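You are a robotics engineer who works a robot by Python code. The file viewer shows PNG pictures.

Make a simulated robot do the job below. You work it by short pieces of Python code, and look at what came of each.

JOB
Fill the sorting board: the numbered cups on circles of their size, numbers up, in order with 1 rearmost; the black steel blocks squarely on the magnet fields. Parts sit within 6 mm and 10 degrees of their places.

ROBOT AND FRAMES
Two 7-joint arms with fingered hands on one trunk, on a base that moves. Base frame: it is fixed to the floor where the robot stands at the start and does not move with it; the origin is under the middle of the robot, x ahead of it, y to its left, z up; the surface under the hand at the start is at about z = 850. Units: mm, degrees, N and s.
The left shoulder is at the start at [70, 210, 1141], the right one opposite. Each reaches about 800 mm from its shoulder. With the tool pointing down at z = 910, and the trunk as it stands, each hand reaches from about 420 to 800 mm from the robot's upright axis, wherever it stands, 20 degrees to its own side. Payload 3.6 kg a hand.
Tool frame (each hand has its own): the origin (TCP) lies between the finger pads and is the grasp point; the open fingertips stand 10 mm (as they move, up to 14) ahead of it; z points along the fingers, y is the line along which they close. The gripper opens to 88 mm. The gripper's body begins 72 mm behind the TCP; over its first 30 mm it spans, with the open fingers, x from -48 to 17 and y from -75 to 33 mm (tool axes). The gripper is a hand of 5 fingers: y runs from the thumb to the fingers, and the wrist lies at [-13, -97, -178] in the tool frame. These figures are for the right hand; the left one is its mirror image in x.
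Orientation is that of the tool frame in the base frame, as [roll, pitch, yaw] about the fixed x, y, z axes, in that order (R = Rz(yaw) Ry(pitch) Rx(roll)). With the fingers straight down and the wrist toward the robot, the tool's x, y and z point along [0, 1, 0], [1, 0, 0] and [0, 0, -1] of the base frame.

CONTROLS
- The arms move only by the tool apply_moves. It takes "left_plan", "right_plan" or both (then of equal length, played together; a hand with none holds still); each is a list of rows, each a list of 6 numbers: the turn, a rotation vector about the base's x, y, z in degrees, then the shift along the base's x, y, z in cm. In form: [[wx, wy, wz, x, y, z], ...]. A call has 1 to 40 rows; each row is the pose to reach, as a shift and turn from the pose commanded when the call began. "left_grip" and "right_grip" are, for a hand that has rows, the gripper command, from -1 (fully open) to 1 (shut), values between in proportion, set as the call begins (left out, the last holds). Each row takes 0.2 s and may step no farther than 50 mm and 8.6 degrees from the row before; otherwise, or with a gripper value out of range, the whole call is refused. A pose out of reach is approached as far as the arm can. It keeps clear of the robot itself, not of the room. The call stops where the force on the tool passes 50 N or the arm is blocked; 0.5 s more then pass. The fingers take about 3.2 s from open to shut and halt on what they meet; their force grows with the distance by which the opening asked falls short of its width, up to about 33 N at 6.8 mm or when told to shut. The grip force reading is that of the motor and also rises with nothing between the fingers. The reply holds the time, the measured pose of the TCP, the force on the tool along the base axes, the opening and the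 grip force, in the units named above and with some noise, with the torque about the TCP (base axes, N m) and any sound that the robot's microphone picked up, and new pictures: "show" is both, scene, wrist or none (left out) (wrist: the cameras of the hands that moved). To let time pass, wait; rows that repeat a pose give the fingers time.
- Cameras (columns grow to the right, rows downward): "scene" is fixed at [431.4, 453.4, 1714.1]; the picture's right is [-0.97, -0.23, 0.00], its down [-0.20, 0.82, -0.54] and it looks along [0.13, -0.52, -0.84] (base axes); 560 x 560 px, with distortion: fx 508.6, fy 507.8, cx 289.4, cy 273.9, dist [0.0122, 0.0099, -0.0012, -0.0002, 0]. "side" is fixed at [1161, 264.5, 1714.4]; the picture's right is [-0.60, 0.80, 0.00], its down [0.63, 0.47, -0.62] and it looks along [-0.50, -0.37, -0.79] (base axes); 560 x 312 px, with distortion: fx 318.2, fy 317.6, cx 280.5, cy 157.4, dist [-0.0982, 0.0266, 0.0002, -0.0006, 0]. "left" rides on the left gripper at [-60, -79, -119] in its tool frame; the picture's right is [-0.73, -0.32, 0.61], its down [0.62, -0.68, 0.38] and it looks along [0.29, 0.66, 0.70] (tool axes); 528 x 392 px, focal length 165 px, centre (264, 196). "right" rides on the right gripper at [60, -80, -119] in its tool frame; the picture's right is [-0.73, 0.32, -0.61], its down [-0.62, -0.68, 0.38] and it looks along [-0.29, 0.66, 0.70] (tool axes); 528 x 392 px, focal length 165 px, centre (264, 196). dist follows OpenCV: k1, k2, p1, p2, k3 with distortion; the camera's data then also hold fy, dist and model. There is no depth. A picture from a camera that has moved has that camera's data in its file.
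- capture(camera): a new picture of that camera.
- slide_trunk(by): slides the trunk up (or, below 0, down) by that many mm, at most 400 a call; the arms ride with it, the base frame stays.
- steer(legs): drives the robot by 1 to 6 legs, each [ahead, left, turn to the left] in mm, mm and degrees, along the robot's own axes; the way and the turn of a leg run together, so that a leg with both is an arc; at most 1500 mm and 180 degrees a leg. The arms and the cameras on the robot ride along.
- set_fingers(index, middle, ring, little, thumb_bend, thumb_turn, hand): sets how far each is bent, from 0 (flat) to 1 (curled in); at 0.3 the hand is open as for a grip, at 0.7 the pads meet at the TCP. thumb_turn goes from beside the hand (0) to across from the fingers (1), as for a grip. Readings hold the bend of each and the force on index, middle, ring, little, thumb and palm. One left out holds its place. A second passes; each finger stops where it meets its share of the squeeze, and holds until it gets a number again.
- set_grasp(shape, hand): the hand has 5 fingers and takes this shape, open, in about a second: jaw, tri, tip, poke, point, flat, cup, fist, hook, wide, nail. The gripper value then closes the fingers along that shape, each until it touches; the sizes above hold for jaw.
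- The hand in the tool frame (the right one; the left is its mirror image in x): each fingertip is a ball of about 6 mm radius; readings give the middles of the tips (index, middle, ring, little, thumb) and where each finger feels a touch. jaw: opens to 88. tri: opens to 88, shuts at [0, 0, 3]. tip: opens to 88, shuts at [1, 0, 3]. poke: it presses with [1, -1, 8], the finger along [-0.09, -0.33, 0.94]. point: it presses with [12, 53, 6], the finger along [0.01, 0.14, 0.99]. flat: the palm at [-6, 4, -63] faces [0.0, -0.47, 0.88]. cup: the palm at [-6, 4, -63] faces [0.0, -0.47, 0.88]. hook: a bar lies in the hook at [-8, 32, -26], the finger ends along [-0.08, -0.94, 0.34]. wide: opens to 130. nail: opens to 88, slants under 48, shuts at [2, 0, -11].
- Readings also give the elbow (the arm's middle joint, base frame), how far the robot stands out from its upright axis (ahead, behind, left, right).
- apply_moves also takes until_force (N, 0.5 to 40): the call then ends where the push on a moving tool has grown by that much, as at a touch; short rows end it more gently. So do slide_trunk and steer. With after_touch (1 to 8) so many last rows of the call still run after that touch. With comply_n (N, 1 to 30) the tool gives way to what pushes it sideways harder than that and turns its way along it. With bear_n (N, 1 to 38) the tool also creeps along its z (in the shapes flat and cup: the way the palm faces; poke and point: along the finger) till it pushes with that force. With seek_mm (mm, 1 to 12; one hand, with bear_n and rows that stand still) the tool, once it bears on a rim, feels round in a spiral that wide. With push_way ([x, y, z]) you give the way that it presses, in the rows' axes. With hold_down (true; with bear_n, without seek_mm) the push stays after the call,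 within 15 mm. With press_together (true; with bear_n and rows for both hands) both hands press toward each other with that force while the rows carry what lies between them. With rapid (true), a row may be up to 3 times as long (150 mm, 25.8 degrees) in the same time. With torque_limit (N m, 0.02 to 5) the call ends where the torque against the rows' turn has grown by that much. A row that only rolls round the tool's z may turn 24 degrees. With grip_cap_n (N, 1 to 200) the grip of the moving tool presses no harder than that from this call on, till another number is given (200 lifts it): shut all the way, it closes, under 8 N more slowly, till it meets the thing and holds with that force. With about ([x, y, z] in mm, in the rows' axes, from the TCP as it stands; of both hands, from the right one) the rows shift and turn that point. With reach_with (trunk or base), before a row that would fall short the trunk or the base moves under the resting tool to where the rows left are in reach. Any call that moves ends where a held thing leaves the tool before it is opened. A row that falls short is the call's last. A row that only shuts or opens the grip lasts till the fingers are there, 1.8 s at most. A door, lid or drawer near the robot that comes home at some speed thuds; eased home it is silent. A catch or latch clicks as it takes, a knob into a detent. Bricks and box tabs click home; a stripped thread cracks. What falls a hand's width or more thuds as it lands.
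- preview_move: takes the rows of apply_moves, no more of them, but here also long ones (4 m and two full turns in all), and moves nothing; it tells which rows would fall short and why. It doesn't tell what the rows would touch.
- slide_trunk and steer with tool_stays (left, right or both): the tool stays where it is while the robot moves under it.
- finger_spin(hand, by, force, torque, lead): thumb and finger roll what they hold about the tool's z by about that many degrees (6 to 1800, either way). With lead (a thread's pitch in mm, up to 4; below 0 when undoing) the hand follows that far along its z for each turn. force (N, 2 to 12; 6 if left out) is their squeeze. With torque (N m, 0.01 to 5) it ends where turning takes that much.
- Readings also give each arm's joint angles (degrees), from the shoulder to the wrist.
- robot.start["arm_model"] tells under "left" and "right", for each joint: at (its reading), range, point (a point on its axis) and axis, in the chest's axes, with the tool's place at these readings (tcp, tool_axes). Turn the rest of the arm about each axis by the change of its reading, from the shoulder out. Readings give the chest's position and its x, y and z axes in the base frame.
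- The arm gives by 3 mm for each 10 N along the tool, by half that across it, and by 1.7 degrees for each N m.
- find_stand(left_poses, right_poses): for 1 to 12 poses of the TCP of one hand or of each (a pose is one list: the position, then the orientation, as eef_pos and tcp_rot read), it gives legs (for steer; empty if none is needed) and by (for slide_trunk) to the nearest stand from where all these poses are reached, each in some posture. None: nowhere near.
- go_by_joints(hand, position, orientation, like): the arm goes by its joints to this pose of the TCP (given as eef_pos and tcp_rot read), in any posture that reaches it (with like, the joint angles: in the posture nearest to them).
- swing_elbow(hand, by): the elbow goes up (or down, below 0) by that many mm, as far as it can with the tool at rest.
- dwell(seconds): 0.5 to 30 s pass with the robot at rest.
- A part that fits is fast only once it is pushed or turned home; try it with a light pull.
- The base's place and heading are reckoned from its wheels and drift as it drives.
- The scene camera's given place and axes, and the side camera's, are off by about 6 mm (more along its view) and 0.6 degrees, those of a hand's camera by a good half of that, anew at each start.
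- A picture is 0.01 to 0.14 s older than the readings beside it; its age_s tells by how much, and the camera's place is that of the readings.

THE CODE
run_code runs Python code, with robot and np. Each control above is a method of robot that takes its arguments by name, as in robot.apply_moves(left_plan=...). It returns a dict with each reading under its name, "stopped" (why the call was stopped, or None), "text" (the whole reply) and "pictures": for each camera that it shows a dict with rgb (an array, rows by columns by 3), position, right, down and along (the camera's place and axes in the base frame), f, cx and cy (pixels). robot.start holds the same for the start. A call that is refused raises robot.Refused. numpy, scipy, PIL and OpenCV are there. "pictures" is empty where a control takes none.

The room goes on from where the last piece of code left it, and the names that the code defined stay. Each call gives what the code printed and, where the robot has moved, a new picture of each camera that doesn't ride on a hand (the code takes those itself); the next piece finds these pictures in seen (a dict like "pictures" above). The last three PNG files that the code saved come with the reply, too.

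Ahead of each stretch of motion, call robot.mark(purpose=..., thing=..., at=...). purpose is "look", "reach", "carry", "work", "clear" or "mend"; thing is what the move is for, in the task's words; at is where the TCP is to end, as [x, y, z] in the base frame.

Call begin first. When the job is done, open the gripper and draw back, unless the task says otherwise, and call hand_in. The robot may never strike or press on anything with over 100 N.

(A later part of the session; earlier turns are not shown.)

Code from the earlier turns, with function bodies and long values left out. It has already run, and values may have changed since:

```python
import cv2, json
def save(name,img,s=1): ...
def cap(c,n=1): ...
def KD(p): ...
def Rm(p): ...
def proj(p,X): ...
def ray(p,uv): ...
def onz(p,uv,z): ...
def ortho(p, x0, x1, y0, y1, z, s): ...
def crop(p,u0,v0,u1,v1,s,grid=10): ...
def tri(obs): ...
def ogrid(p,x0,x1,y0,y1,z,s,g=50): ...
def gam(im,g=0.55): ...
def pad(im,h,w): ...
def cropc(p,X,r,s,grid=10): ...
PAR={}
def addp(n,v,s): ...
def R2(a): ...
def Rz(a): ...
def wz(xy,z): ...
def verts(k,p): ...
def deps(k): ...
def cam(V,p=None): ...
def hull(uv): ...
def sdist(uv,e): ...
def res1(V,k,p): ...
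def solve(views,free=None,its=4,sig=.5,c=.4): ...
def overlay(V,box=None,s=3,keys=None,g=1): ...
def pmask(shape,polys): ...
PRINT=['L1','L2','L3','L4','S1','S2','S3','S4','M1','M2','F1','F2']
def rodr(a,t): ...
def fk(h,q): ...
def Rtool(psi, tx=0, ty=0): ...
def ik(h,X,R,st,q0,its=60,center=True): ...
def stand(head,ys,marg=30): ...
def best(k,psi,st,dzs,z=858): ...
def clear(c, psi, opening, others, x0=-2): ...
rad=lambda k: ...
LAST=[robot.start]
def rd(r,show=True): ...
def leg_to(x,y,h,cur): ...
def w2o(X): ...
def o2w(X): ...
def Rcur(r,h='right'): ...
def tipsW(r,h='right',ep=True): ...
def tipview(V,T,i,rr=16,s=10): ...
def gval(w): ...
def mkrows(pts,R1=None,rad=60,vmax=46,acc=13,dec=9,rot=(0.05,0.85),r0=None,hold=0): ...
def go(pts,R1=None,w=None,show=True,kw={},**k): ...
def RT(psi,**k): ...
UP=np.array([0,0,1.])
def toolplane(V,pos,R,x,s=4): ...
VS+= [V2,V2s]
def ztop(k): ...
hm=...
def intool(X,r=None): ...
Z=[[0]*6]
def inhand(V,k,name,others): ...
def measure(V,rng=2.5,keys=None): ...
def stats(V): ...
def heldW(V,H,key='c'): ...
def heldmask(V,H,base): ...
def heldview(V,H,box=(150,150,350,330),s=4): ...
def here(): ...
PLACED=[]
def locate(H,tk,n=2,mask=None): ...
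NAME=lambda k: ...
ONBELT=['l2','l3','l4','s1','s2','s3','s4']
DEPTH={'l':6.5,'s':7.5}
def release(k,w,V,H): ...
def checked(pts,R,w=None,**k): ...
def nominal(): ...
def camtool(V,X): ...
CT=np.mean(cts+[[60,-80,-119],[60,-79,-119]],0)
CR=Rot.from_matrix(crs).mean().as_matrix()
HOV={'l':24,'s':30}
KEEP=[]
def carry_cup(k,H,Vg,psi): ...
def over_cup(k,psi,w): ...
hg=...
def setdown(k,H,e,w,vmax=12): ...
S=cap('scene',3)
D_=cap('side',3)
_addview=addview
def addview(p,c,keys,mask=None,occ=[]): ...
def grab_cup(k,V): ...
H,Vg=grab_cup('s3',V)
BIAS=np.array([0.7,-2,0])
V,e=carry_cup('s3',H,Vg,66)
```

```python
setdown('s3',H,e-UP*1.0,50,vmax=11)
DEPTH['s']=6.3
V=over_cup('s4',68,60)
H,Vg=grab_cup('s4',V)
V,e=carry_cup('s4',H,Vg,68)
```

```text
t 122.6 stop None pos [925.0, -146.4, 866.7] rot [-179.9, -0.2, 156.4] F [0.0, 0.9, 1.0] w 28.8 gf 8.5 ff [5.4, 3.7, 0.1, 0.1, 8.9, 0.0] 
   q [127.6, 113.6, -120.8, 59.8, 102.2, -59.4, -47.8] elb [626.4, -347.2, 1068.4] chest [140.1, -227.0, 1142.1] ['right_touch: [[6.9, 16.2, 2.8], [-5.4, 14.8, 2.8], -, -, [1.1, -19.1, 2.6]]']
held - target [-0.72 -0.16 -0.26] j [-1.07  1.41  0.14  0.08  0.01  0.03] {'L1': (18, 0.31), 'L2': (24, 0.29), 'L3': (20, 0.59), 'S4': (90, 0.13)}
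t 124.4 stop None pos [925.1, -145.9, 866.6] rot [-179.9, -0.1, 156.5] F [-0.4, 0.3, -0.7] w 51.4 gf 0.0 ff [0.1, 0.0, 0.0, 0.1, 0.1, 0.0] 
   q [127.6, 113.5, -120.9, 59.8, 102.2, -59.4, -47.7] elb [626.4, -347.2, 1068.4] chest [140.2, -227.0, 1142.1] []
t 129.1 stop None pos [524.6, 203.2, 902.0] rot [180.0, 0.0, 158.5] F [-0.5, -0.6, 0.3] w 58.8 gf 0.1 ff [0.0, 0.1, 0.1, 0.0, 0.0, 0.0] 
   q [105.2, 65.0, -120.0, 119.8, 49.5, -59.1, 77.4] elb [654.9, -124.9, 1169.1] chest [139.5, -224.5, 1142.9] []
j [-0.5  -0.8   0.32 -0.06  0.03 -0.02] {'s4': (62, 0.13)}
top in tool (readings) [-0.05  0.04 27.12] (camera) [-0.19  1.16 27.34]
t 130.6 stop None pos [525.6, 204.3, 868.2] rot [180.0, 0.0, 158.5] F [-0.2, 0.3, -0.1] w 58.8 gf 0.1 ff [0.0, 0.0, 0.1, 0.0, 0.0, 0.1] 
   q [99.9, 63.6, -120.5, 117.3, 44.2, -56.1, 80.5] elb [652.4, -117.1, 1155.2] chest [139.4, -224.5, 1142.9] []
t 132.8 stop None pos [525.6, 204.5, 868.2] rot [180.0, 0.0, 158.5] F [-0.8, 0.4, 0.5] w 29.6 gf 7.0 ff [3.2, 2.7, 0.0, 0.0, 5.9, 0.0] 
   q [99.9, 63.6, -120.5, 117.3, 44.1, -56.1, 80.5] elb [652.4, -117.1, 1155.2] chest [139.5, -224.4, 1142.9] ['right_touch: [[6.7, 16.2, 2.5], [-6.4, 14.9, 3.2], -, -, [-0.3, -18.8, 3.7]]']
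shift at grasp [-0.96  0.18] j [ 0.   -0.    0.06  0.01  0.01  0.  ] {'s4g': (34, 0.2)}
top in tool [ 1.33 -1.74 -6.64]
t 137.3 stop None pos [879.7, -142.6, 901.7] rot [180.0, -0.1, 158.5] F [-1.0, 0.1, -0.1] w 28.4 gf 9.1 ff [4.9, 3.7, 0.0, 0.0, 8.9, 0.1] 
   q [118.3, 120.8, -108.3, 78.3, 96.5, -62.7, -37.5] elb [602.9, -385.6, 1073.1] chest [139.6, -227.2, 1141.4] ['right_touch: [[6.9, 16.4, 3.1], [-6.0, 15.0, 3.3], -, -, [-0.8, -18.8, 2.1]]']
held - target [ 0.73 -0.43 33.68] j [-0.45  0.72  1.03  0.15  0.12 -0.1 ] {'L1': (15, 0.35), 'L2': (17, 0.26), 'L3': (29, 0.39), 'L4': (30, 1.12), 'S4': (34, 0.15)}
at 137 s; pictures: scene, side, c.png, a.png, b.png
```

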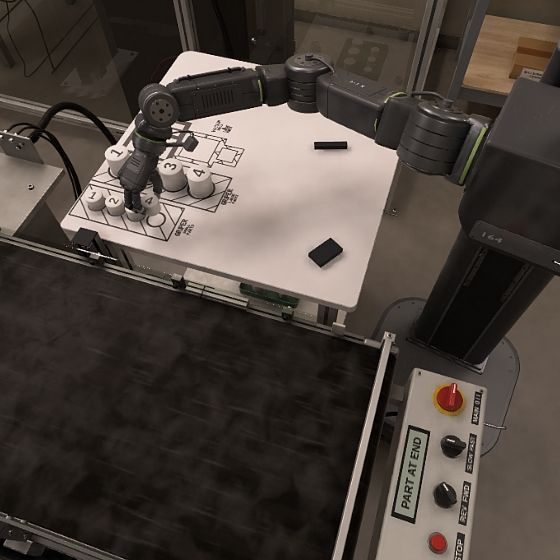

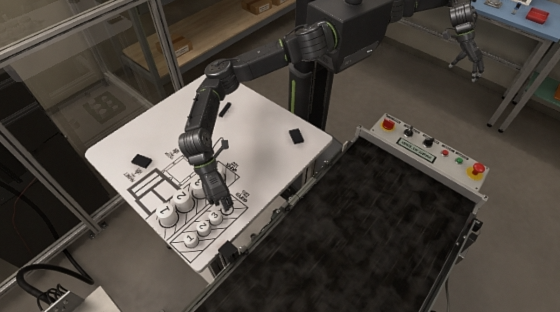

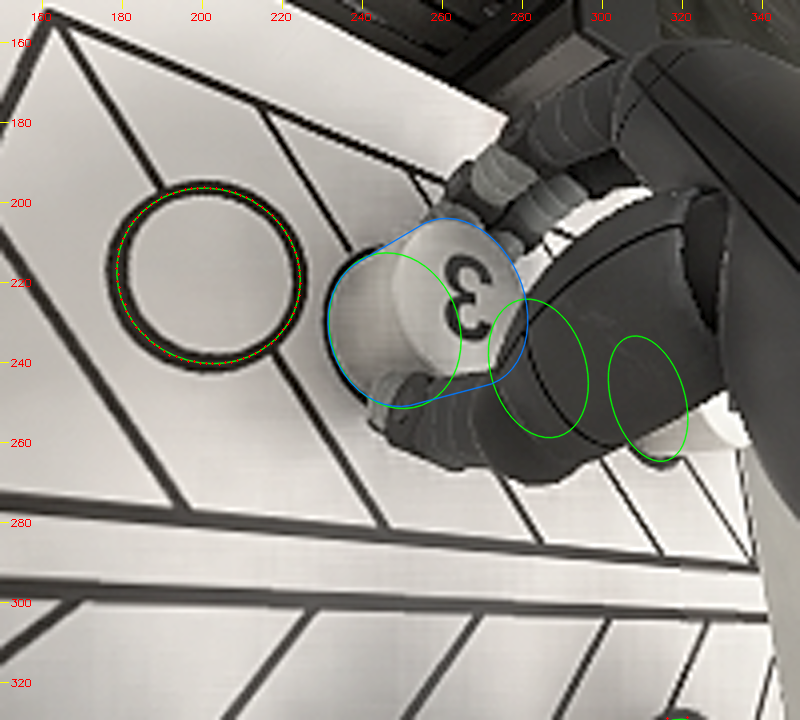

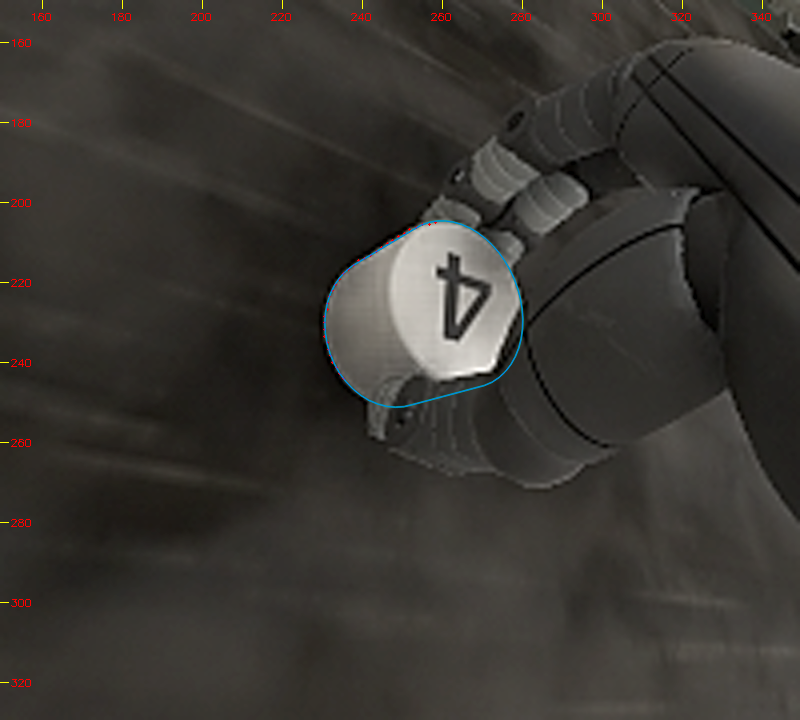

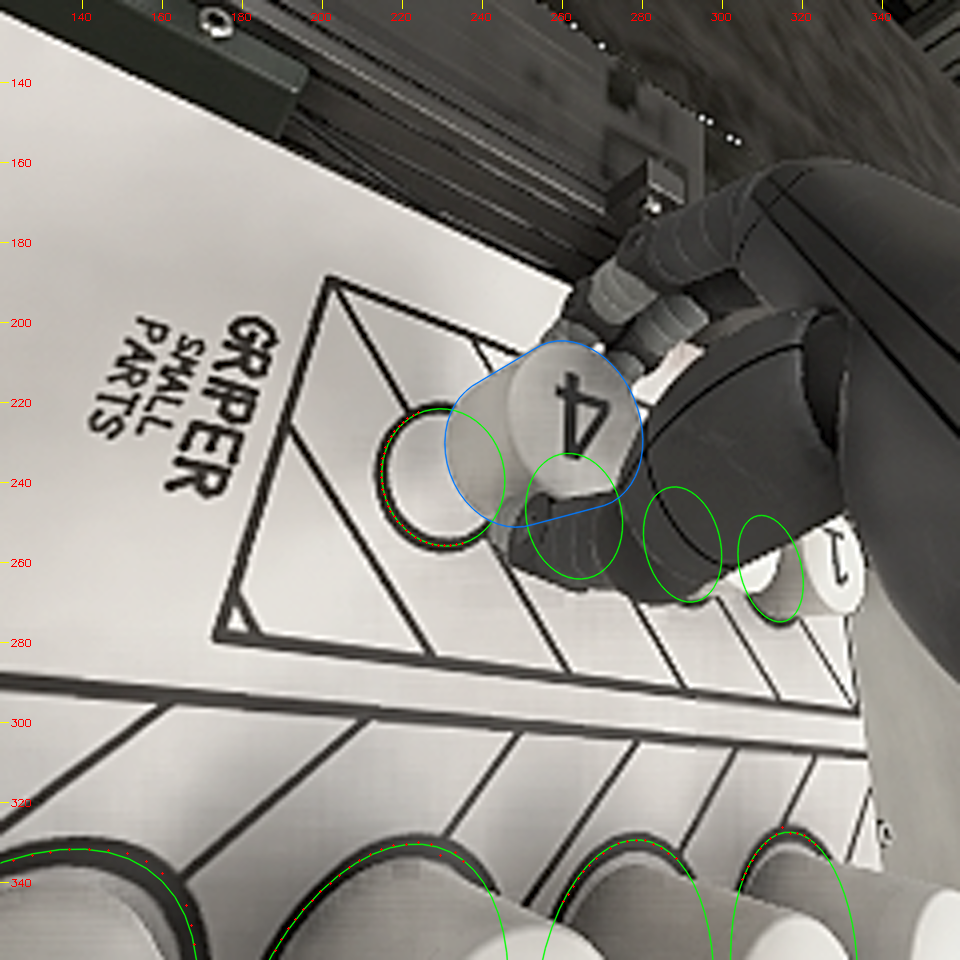

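```python
setdown('s4',H,e-UP*.5,50,vmax=11)
LOOSE=list('ABCD')
def zb(): return PAR['zb'][0]
def look_block(k,mask=None,free=[]):
    V=addview(cap('right',3),'right',LOOSE+[f for f in ['M1','M2','F1','F2']]+[p for p in PLACED if p[0] in 'ABCD'],hm|hg if mask is None else mask,occ=[p for p in PLACED if p[0] in 'ls'])
    for rng,cc in [(6,2),(3,1),(2,.5),(1.5,.4)]:
        measure(V,rng); solve([V],[V['j']]+free,c=cc,its=2)
    c=camtool(V,[*PAR[k][:2],zb()]); d=camtool(V,np.r_[PAR[k][:2],zb()]+Rz(PAR[k][2])[:,0])-c
    print('j',PAR[V['j']],stats(V),'\nbottom centre in tool',c,'by readings',intool([*PAR[k][:2],zb()]),'long axis in tool',d*57.3); return V
G=w2o([*PAR['B'][:2],zb()+11]); p=here()
robot.mark(purpose='reach',thing=NAME('B'),at=G.tolist())
r=checked([[p[0],p[1],955],[G[0],G[1],955],G+UP*25+BIAS],RT(PAR['B'][2]-90),w=56,rad=[(45,35),(90,55)],rot=(.2,.85))
V=look_block('B'); print(PAR['dblk'],PAR['dbar'],r['right_fingertips'])
save('a.png',overlay(V,(0,60,400,392),3))
```

```text
t 138.9 stop None pos [878.5, -142.6, 868.4] rot [180.0, 0.0, 158.5] F [-0.2, -0.1, 0.3] w 28.7 gf 9.5 ff [5.5, 3.5, 0.1, 0.0, 8.9, 0.1] 
   q [121.8, 121.7, -115.0, 76.9, 96.4, -58.9, -39.8] elb [598.0, -385.1, 1060.2] chest [139.4, -227.2, 1141.6] ['right_touch: [[6.7, 15.9, 3.6], [-5.2, 14.7, 2.3], -, -, [-0.1, -18.8, 3.4]]']
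held - target [-0.97 -0.35 -1.59] j [-1.14  0.74 -1.06  0.07 -0.02  0.09] {'L1': (14, 0.21), 'L2': (16, 0.24), 'L3': (22, 0.23), 'L4': (21, 1.05)}
t 140.6 stop None pos [878.4, -142.6, 867.9] rot [180.0, -0.1, 158.5] F [-0.2, 0.4, 0.3] w 50.6 gf 0.1 ff [0.0, 0.1, 0.0, 0.0, 0.0, 0.0] 
   q [121.8, 121.7, -115.0, 76.9, 96.4, -58.9, -39.8] elb [598.0, -385.1, 1060.2] chest [139.5, -227.2, 1141.6] []
t 145.0 stop None pos [925.3, -506.2, 886.3] rot [179.9, 0.1, 104.9] F [-0.5, -0.2, -0.6] w 55.7 gf 0.0 ff [0.0, 0.1, 0.0, 0.0, 0.1, 0.1] 
   q [111.4, 131.2, -88.6, 38.2, 89.3, -58.7, -38.0] elb [561.1, -430.7, 1077.3] chest [138.7, -228.3, 1142.6] []
j [-1.36  1.78 -1.49  0.36 -0.2   0.16] {'B': (55, 0.2), 'M1': (86, 0.19), 'M2': (87, 0.31), 'F1': (86, 0.4), 'F2': (86, 0.33)} 
bottom centre in tool [ 0.28 -1.91 36.41] by readings [ 3.35 -1.83 37.8 ] long axis in tool [57.3  -0.1   0.19]
[61.42 37.38 11.14] [76.93 12.92 12.56] [[7.0, 32.9, 3.6], [-8.3, 33.9, 3.4], [-21.2, -6.6, -46.8], [-31.1, -7.1, -52.5], [-0.3, -34.8, 3.0]]
at 145 s; pictures: scene, side, c.png, a.png
```

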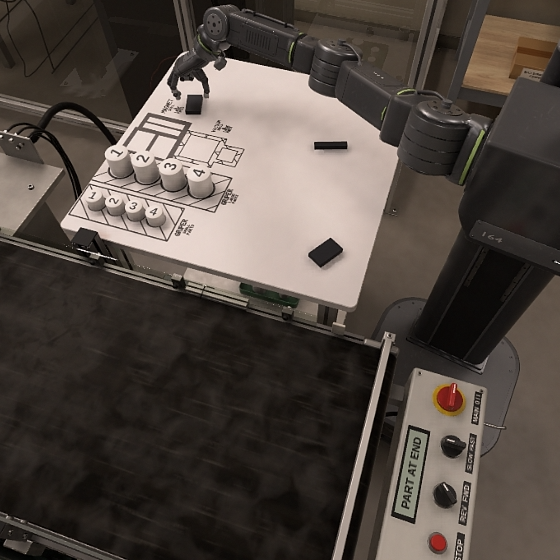

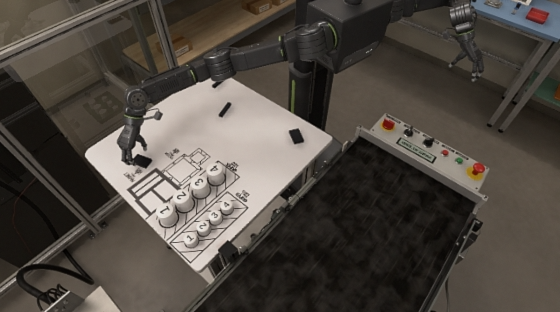

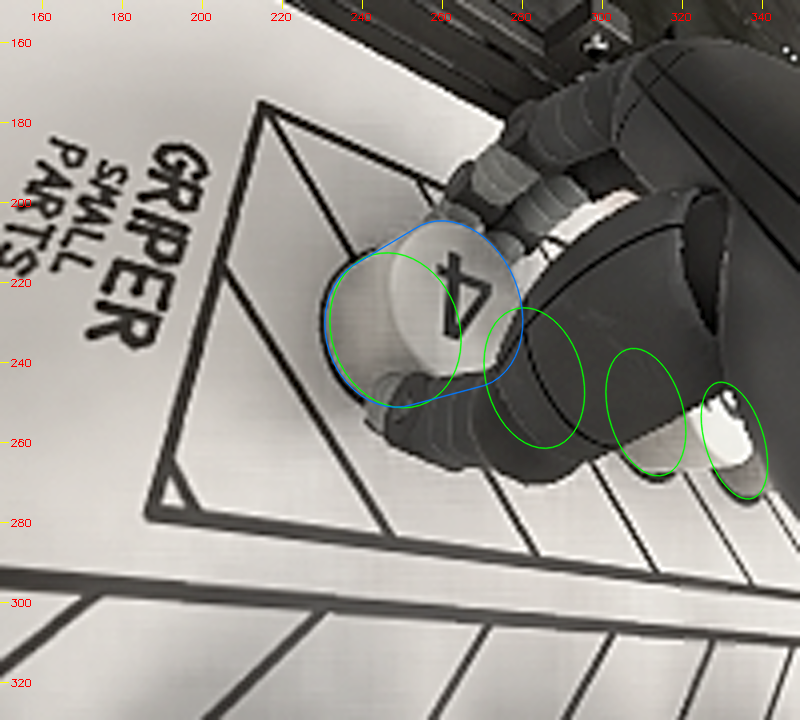

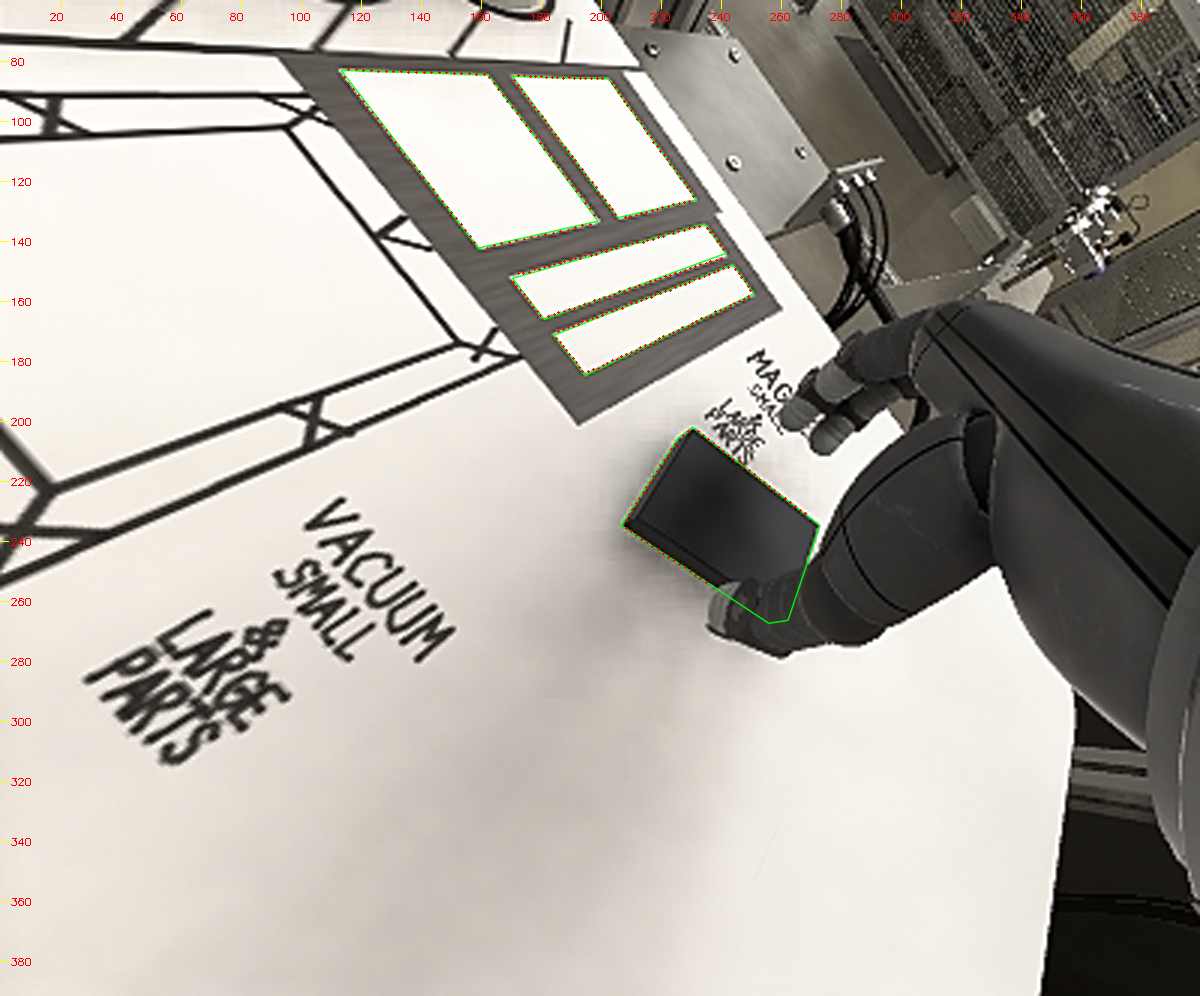

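```python
VS.append(V); sd=solve(VS,its=2); measure(V,1.5); sd=solve(VS,its=2)
for n in ['e1','zb','right',V['j'],'B','dblk','M1','M2','F1','F2','dM','dF','byaw']: print(n,PAR[n],sd[n])
print(stats(V))
c=camtool(V,[*PAR['B'][:2],zb()]); print(c)
def touch_down(c,off,stop=14.5,back=1.0):
    d=Rcur(LAST[0])@np.r_[c[:2]-off,0]; h=c[2]-stop
    n=int(np.ceil(h/5)); rows=[[0,0,0,d[0]*min(1,i/(n-1))/10,d[1]*min(1,i/(n-1))/10,-h*i/n/10] for i in range(1,n+1)]
    rows+=[[0,0,0,d[0]/10,d[1]/10,-(h+1.3*i)/10] for i in range(1,8)]
    return rd(robot.apply_moves(right_plan=rows+[[0,0,0,0,0,back/10]],until_force=2.5,after_touch=1))
r=touch_down(c,[1,-1.5]); print(r['text'][-400:])
V=look_block('B'); print(r['right_fingertips'])
save('a.png',overlay(V,(170,150,330,310),6))
```

```text
e1 [ 1.07 -3.63 -0.41] [1.1  1.12 0.06]
zb [848.8] [1.91]
right [-2.02  0.94  1.32  0.33  0.05 -0.02] [1.49 1.44 1.64 0.06 0.06 0.07]
j36 [-0.56  0.89 -0.93  0.23 -0.14  0.12] [0.69 0.7  0.54 0.1  0.1  0.09]
B [ 920.81 -509.14  104.84] [1.95 2.04 0.34]
dblk [61.31 37.43 11.28] [0.32 0.25 0.34]
M1 [1002.69 -358.44] [1.96 2.04]
M2 [ 945.7  -354.46] [1.89 1.97]
F1 [ 969.44 -410.9 ] [1.95 2.03]
F2 [ 967.65 -433.53] [1.96 2.04]
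dM [47.57 67.66] [0.16 0.19]
dF [95.79 16.67] [0.34 0.13]
byaw [-3.94] [0.14]
{'B': (55, 0.17), 'M1': (86, 0.23), 'M2': (87, 0.33), 'F1': (86, 0.3), 'F2': (86, 0.22)}
[ 0.57 -2.6  36.64]
t 148.2 stop None pos [926.1, -505.6, 893.2] rot [179.9, 0.1, 104.9] F [-0.5, -0.1, 0.1] w 56.6 gf 0.1 ff [0.1, 0.0, 0.0, 0.0, 0.0, 0.0] 
   q [110.8, 131.4, -87.4, 39.2, 88.5, -59.6, -37.1] elb [558.0, -432.2, 1083.3] chest [138.7, -228.3, 1142.6] ['a touch in row 10; it went on from row 13']

right_elbow: [558.0, -432.2, 1083.3]
right joints allow a turn about the tool's z of: [110.0, -10.0]
a touch in row 10; it went on from row 13
trunk travel left (down, up): [-678.0, 262.0]
robot x, y, heading: [139.1, -229.3, 76.2]
stands out: [484.0, 267.0, 563.0, 889.0]
chest position: [138.7, -228.3, 1142.6]
chest axes: [[0.2376, 0.9714, -0.0003], [-0.9714, 0.2376, 0.0009], [0.0009, 0.0, 1.0]]
j [-1.73  0.73 -0.62  0.21 -0.08  0.13] {'B': (56, 0.15), 'M1': (86, 0.22), 'M2': (88, 0.31), 'F1': (86, 0.29), 'F2': (86, 0.22)} 
bottom centre in tool [ 0.06 -2.2  43.76] by readings [ 1.89 -3.2  44.39] long axis in tool [57.3  -0.21  0.08]
[[7.0, 32.9, 3.6], [-8.3, 33.9, 3.4], [-21.2, -6.6, -46.8], [-31.1, -7.1, -52.5], [0.3, -35.1, 3.4]]
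at 148 s; pictures: scene, side, a.png
```

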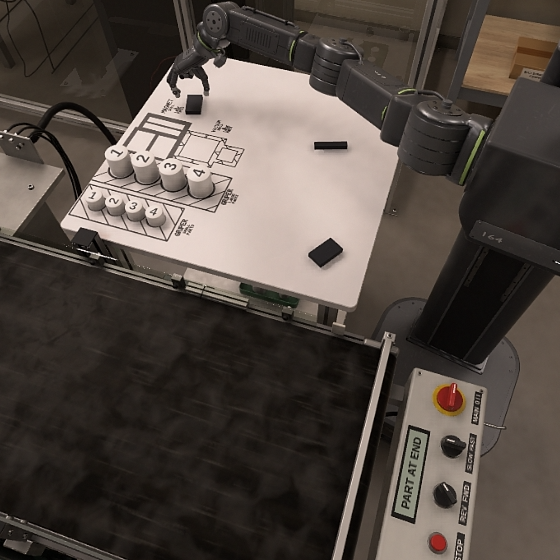

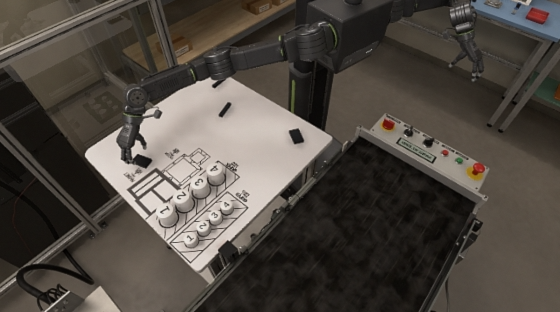

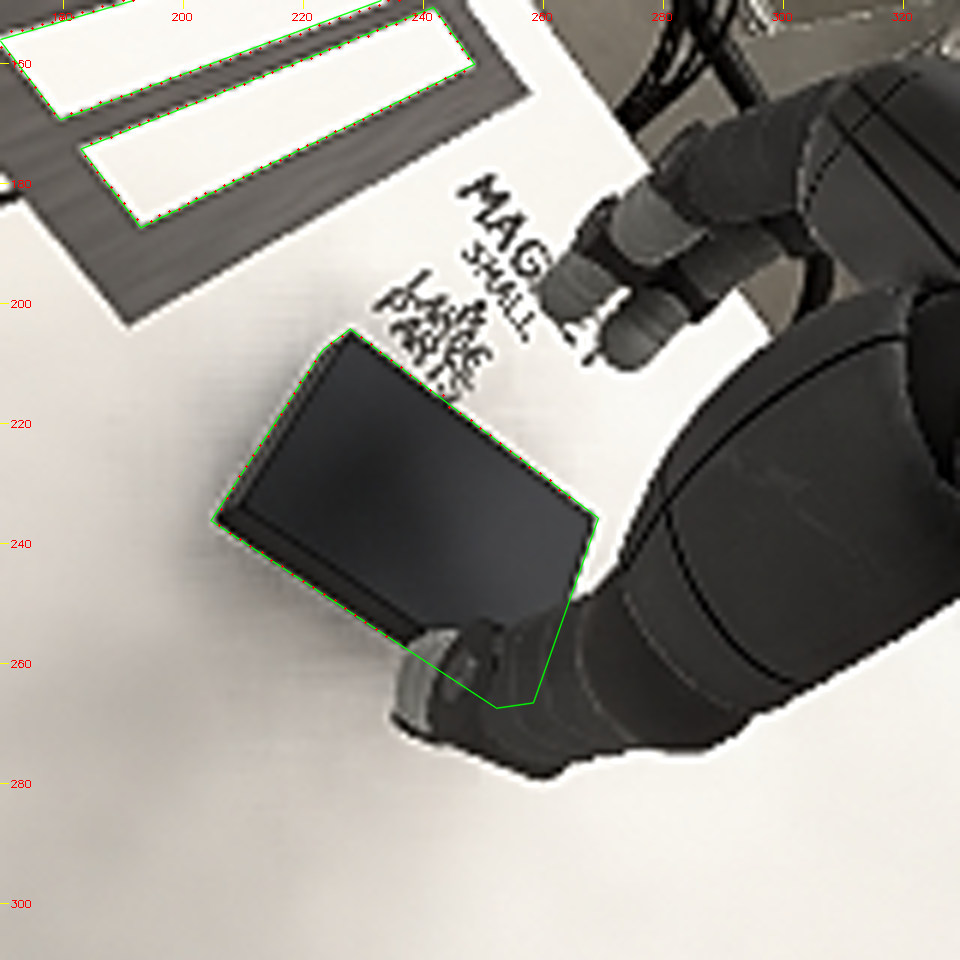

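```python
hb=pmask((392,528),[[(252,202),(258,188),(272,170),(312,154),(345,158),(432,190),(528,170),(528,392),(385,392),(378,302),(332,255),(285,280),(258,276),(236,260),(236,243),(246,236),(266,236),(274,224),(264,216)]])
def grab_block(k,V,h=11.8,off=(1,-1.5),cap_n=16,mask=None):
    c=camtool(V,[*PAR[k][:2],zb()])
    if np.linalg.norm(c[:2])>8 or k not in V['m'] or stats(V)[k][1]>.6: raise Exception('check block')
    d=Rcur(LAST[0])@((c-[*off,h])*[.85,.85,1])
    r=go([here()+d],vmax=14,acc=8,dec=3)
    if r['right_contact_force'][2]>8: raise Exception('pressing')
    r=rd(robot.apply_moves(right_plan=Z,right_grip=1,grip_cap_n=cap_n)); print(r['right_fingertips'])
    Vg=addview(cap('right',2),'right',[k],hb); H=inhand_block(Vg,k,mask); KEEP[:]=[H,Vg]
    save('a.png',heldview(Vg,H,(170,150,330,310),6)); return H,Vg
def inhand_block(V,k,mask=None):
    name=k+'g'; addp(name,PAR[k],[10,10,6]); V['keys']=[name]+[o for o in LOOSE if o!=k]+['M1','M2','F1','F2']; V['occ']=list(PLACED); V['mask']=hb if mask is None else mask
    for rng,cc in [(4,1.5),(2.5,.7),(1.5,.4)]:
        measure(V,rng); solve([V],[name,V['j']],c=cc,its=2)
    q=cam(V); H=dict(c=Rm(q)@(np.r_[PAR[name][:2],zb()]-q['position']),v=(verts(name,PAR)-q['position'])@Rm(q).T,d=Rm(q)@Rz(PAR[name][2])[:,0],name=name)
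    c=camtool(V,heldW(V,H)); print('shift',PAR[name]-PAR[k],stats(V),'in tool',c,(camtool(V,heldW(V,H)+Rz(PAR[name][2])[:,0])-c)*57.3); return H
robot.mark(purpose='reach',thing=NAME('B'),at=G.tolist())
H,Vg=grab_block('B',V)
```

```text
t 149.7 stop None pos [924.7, -507.3, 859.5] rot [179.9, 0.1, 104.9] F [-0.3, -0.7, 0.8] w 56.6 gf 0.1 ff [0.0, 0.3, 0.1, 0.0, 0.1, 0.0] 
   q [115.9, 130.4, -90.2, 34.3, 87.9, -57.4, -41.6] elb [567.4, -425.1, 1060.5] chest [138.7, -228.3, 1142.7] ['right_touch: [-, [-10.7, 33.6, 10.5], -, -, -]']
t 151.8 stop None pos [924.5, -507.3, 859.6] rot [179.9, 0.1, 104.9] F [-1.3, 0.4, 0.2] w 30.3 gf 16.1 ff [7.3, 8.0, 0.0, 0.0, 16.5, 0.1] 
   q [115.9, 130.3, -90.2, 34.3, 87.9, -57.4, -41.6] elb [567.4, -425.1, 1060.5] chest [138.6, -228.3, 1142.6] ['right_touch: [[7.2, 17.0, 3.7], [-7.3, 17.9, 3.0], -, -, [-0.4, -21.1, 3.2]]']
[[8.4, 21.9, 2.3], [-7.0, 20.6, 3.7], [-20.9, -6.2, -50.7], [-30.0, -7.3, -56.7], [0.4, -24.2, 2.9]]
shift [-1.82 -0.18  0.74] {'Bg': (32, 0.11), 'M1': (86, 0.23), 'M2': (87, 0.35), 'F1': (86, 0.31), 'F2': (86, 0.21)} in tool [ 2.04 -3.48 10.64] [57.29 -0.95  0.09]
at 152 s; pictures: scene, side, a.png
```

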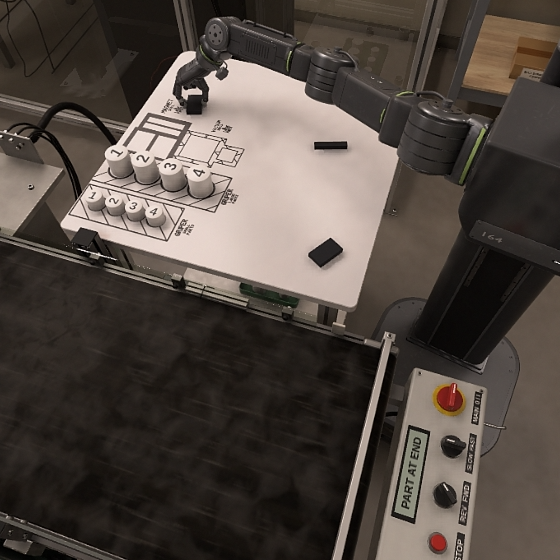

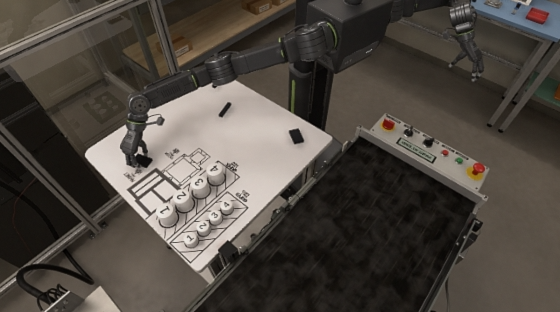

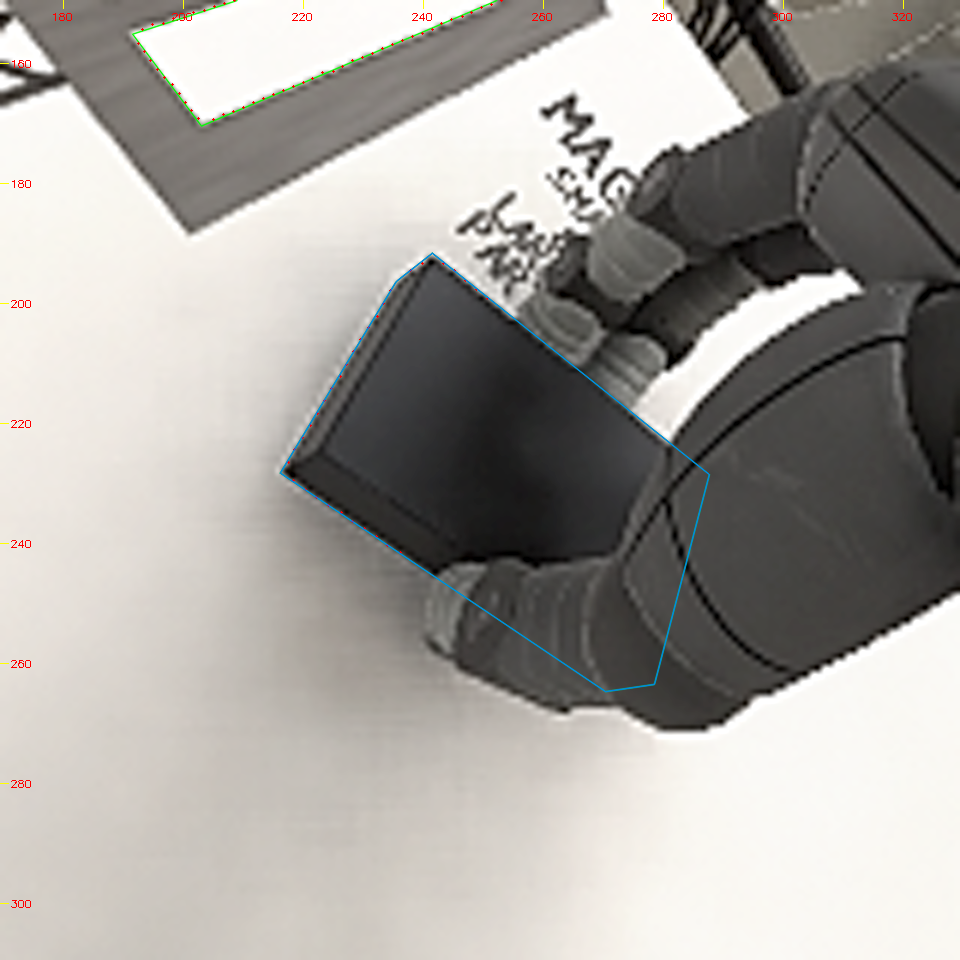

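```python
def block_target(H,Vg,tk):
    yaw=PAR['byaw'][0]+(90 if tk[0]=='M' else 0)
    b=camtool(Vg,heldW(Vg,H)); d=camtool(Vg,heldW(Vg,H)+H['d']@Rm(cam(Vg)))-b
    dw=Rtool(0)@d; psi=(yaw-np.degrees(np.arctan2(dw[1],dw[0]))+90)%180-90
    R=RT(psi); return w2o(np.r_[PAR[tk],zb()])-R@b,R
def locate_block(H,tk,free=[],rngs=[(4,1.5),(2.5,.7),(2,.5)],mask=None):
    V=addview(cap('right',2),'right',PRINT+[p for p in PLACED if p[0] in 'ABCD'],hb,occ=[p for p in PLACED if p[0] in 'ls']); V['mask']=heldmask(V,H,hb if mask is None else mask)
    for rng,cc in rngs:
        measure(V,rng); solve([V],[V['j']]+free,c=cc,its=2)
    e=heldW(V,H)-np.r_[PAR[tk],zb()]; d=H['d']@Rm(cam(V))
    a=(np.degrees(np.arctan2(d[1],d[0]))-PAR['byaw'][0]-(90 if tk[0]=='M' else 0)+90)%180-90
    print('held - target',e,'yaw',round(a,2),'j',PAR[V['j']],stats(V)); return V,e,a
T,R=block_target(H,Vg,'M1'); T=T+[.7,-1.5,0]; p=here()
robot.mark(purpose='carry',thing=NAME('B'),at=T.tolist())
r=checked([p+UP*36,T+UP*36,T+UP*16],R,rad=[(26,45),(55,20)],rot=(.12,.85),vmax=34,acc=9,dec=6)
V,e,a=locate_block(H,'M1')
save('a.png',heldview(V,H,(60,60,360,360),3.5))
```

```text
t 155.1 stop None pos [1007.2, -356.3, 876.6] rot [-179.8, 0.3, 85.6] F [-0.2, -0.8, -2.3] w 30.1 gf 15.9 ff [7.4, 8.1, 0.0, 0.0, 15.4, 0.0] 
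   q [115.6, 115.6, -109.5, 44.0, 70.4, -49.0, 15.2] elb [617.5, -366.7, 1086.6] chest [140.8, -227.4, 1141.8] ['right_touch: [[7.6, 17.4, 3.3], [-7.6, 16.9, 2.2], -, -, [-0.7, -20.9, 3.1]]']
held - target [ 0.01 -0.44 17.19] yaw 0.0 j [ 0.27  0.48  0.28 -0.06  0.26 -0.09] {'L1': (26, 0.74), 'L2': (29, 0.82), 'L3': (6, 0.5), 'M1': (35, 0.29), 'M2': (87, 0.57), 'F1': (58, 0.26), 'F2': (68, 0.23)}
at 155 s; pictures: scene, side, a.png
```

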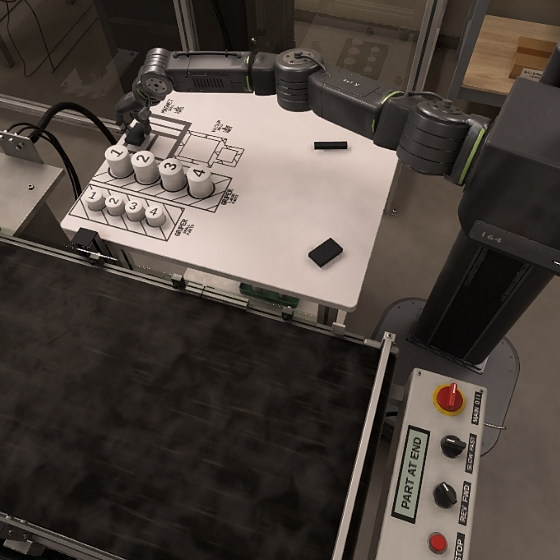

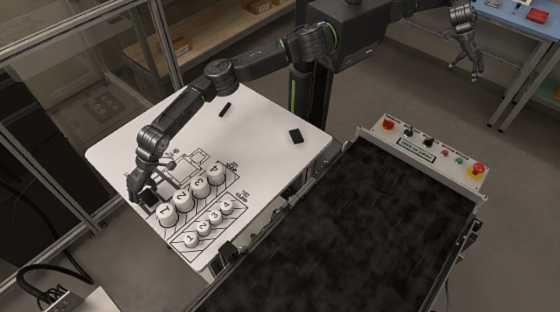

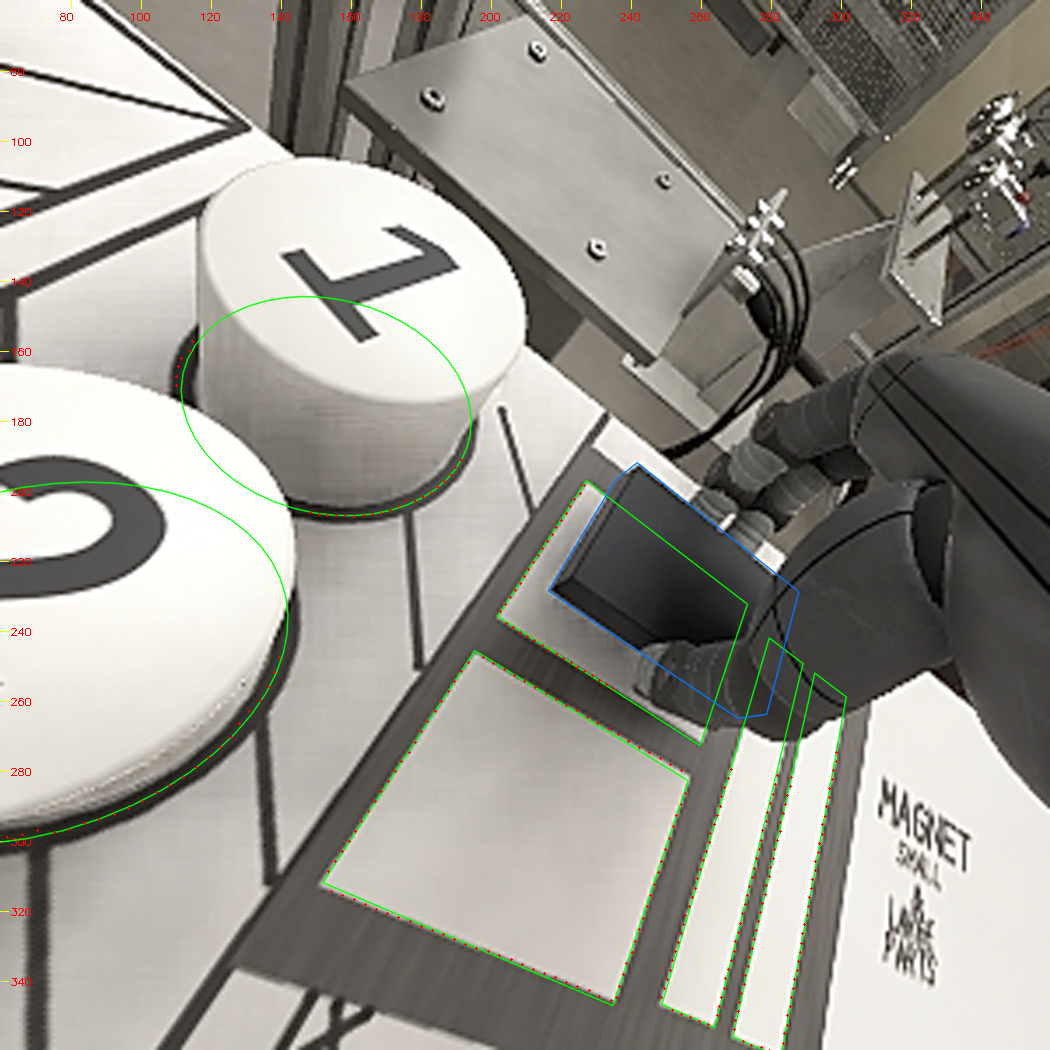

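```python
def set_block(k,tk,H,e,a,w,vmax=9,mask=None,aim=np.zeros(3)):
    R=Rz(-a)@Rcur(LAST[0]) if abs(a)>.5 else None
    r=checked([here()-(e-aim)*[.85,.85,1]+UP*0.3],R,vmax=vmax,acc=6,dec=2.5,rot=(0,.6))
    V,e,a=locate_block(H,tk,mask=mask); save('c.png',heldview(V,H,(140,140,340,340),5)); KEEP[2:]=[V,e,a]
    if np.linalg.norm(e[:2])>2.8 or abs(a)>3 or e[2]>1.6 or r['right_contact_force'][2]>8: raise Exception('check place')
    release(k,w,V,H)
set_block('B','M1',H,e,a,51)
S=cap('scene',3); qs_=cam(dict(p=S,c='scene'))
im=gam(ogrid(qs_,-200,600,-700,200,215,1.2,50)).copy()
def base_outline(x,y,h,a=267,b=235,rr=110):
    pts=[]
    for sx,sy,t0 in [(1,1,0),(-1,1,90),(-1,-1,180),(1,-1,270)]:
        for t in np.radians(np.linspace(t0,t0+90,10)): pts.append([sx*(a-rr)+rr*np.cos(t),sy*(b-rr)+rr*np.sin(t)])
    return np.array(pts)@R2(h).T+[x,y]
o=base_outline(139,-229,75.8); cv2.polylines(im,[(np.c_[200-o[:,1],600-o[:,0]]*1.2).astype(np.int32)],True,(0,255,0),1)
save('a.png',im)
for head,ys in [(50,-400),(50,-450),(55,-450),(55,-500)]:
    st,sh=stand(head,ys,35); print(np.round(st),np.round(sh))
    for k,psi,dzs in [('F1',-4,[0]),('M2',-4,[0]),('A',144.4,[0]),('C',15.6,[150]),('C',15.6,[200]),('C',15.6,[250]),('D',3,[150]),('D',3,[200]),('D',3,[250])]:
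        b=best(k,psi,st,dzs); print('  ',k,b,ik('right',[*PAR[k][:2],860],Rtool(psi),st[:3]+dzs,b[2])[3].round())
```

```text
t 156.3 stop None pos [1006.6, -356.4, 859.6] rot [-179.9, 0.2, 85.6] F [0.9, -0.4, -0.2] w 30.1 gf 16.2 ff [7.7, 8.6, 0.0, 0.1, 15.4, 0.0] 
   q [118.6, 115.4, -113.8, 42.4, 71.2, -46.8, 14.8] elb [619.6, -365.5, 1079.5] chest [140.4, -227.4, 1141.9] ['right_touch: [[7.1, 18.1, 2.7], [-6.8, 18.1, 3.8], -, -, [0.3, -21.1, 3.5]]']
held - target [-0.55 -0.5   0.86] yaw -0.07 j [ 0.41  0.53  1.   -0.03  0.27 -0.16] {'L1': (24, 0.78), 'L2': (26, 0.63), 'M1': (10, 0.22), 'M2': (85, 0.6), 'F1': (60, 0.29), 'F2': (71, 0.25)}
t 157.9 stop None pos [1006.2, -356.2, 859.4] rot [-179.8, 0.3, 85.6] F [0.1, -1.3, 1.2] w 48.3 gf 13.5 ff [0.4, 0.0, 0.0, 0.1, 1.3, 0.0] 
   q [118.7, 115.3, -114.1, 42.1, 71.3, -46.8, 14.6] elb [617.3, -365.3, 1080.1] chest [140.5, -226.6, 1142.6] ['right_touch: [[11.0, 32.6, 10.1], -, -, -, [2.8, -30.8, 10.7]]']
[  96. -319.   50.    0.] [ 302. -400.]
   F1 (40, 0, array([  79.,   71., -101.,   42.,   82.,  -41.,   36.])) [ 595. -488. 1111.]
   M2 (35, 0, array([  82.,   71., -101.,   55.,   69.,  -46.,   53.])) [ 595. -490. 1117.]
   A (29, 0, array([  84.,   69., -104.,  115.,  114.,  -52.,  -63.])) [ 599. -479. 1121.]
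   C (17, 150, array([  46.,   98., -124.,  127.,  -26.,  -53.,  138.])) [ 524. -615. 1298.]
   C (26, 200, array([  9.,  88., -92., 118., -29., -55., 145.])) [ 538. -595. 1303.]
   C (25, 250, array([  4.,  79., -88., 107., -31., -54., 147.])) [ 529. -591. 1307.]
   D (-3, 150, array([  32.,   92., -147.,  124.,  -47.,  -77.,  172.])) [ 524. -614. 1275.]
   D (1, 200, array([-38.,  82., -73., 114., -46., -73., 171.])) [ 507. -625. 1285.]
   D (3, 250, array([-40.,  73., -66., 104., -47., -67., 169.])) [ 471. -644. 1303.]
[  93. -369.   50.    0.] [ 298. -450.]
   F1 (37, 0, array([ 79.,  64., -99.,  39.,  79., -43.,  40.])) [ 599. -505. 1107.]
   M2 (35, 0, array([  88.,   63., -112.,   50.,   73.,  -45.,   56.])) [ 601. -500. 1119.]
   A (33, 0, array([  92.,   59., -112.,  107.,  120.,  -48.,  -64.])) [ 604. -476. 1129.]
   C (15, 150, array([  49.,   93., -121.,  129.,  -16.,  -58.,  131.])) [ 533. -651. 1276.]
   C (23, 200, array([ 13.,  84., -89., 119., -20., -58., 135.])) [ 537. -637. 1283.]
   C (25, 250, array([  9.,  76., -86., 109., -22., -56., 137.])) [ 528. -629. 1290.]
   D (2, 150, array([  -5.,   90., -104.,  130.,  -41.,  -79.,  165.])) [ 527. -657. 1267.]
   D (5, 200, array([-17.,  82., -89., 120., -39., -76., 164.])) [ 509. -667. 1277.]
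   D (10, 250, array([-24.,  74., -79., 109., -39., -71., 162.])) [ 477. -683. 1292.]
[  97. -387.   55.    0.] [ 309. -450.]
   F1 (38, 0, array([  80.,   73., -102.,   46.,   76.,  -43.,   46.])) [ 607. -522. 1114.]
   M2 (34, 0, array([  89.,   70., -113.,   56.,   70.,  -46.,   60.])) [ 610. -512. 1123.]
   A (34, 0, array([  92.,   64., -113.,  109.,  118.,  -47.,  -62.])) [ 615. -476. 1129.]
   C (14, 150, array([  45.,   93., -122.,  130.,  -18.,  -61.,  137.])) [ 558. -633. 1279.]
   C (20, 200, array([ 10.,  84., -89., 121., -20., -61., 141.])) [ 561. -619. 1285.]
   C (22, 250, array([  6.,  76., -86., 110., -23., -59., 142.])) [ 550. -615. 1291.]
   D (-2, 150, array([-66.,  86., -45., 130., -41., -81., 166.])) [ 543. -649. 1258.]
   D (2, 200, array([-31.,  79., -77., 121., -39., -79., 166.])) [ 521. -664. 1270.]
   D (7, 250, array([-32.,  71., -71., 110., -39., -74., 164.])) [ 486. -681. 1288.]
[  93. -437.   55.    0.] [ 305. -500.]
   F1 (36, 0, array([  80.,   65., -100.,   40.,   75.,  -45.,   47.])) [ 609. -531. 1108.]
   M2 (34, 0, array([  87.,   62., -112.,   48.,   72.,  -47.,   61.])) [ 611. -517. 1118.]
   A (33, 0, array([  91.,   55., -110.,  100.,  121.,  -48.,  -62.])) [ 611. -477. 1126.]
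   C (13, 150, array([  50.,   87., -119.,  131.,   -9.,  -66.,  132.])) [ 565. -663. 1255.]
   C (17, 200, array([ 14.,  80., -86., 121., -12., -64., 132.])) [ 559. -657. 1262.]
   C (20, 250, array([ 11.,  72., -84., 110., -15., -61., 134.])) [ 548. -649. 1272.]
   D (-2, 150, array([-66.,  83., -35., 135., -35., -81., 155.])) [ 532. -706. 1250.]
   D (1, 200, array([-30.,  77., -70., 125., -33., -80., 156.])) [ 513. -714. 1259.]
   D (5, 250, array([-24.,  70., -73., 114., -33., -76., 156.])) [ 483. -724. 1273.]
at 158 s; pictures: scene, side, c.png, a.png
```

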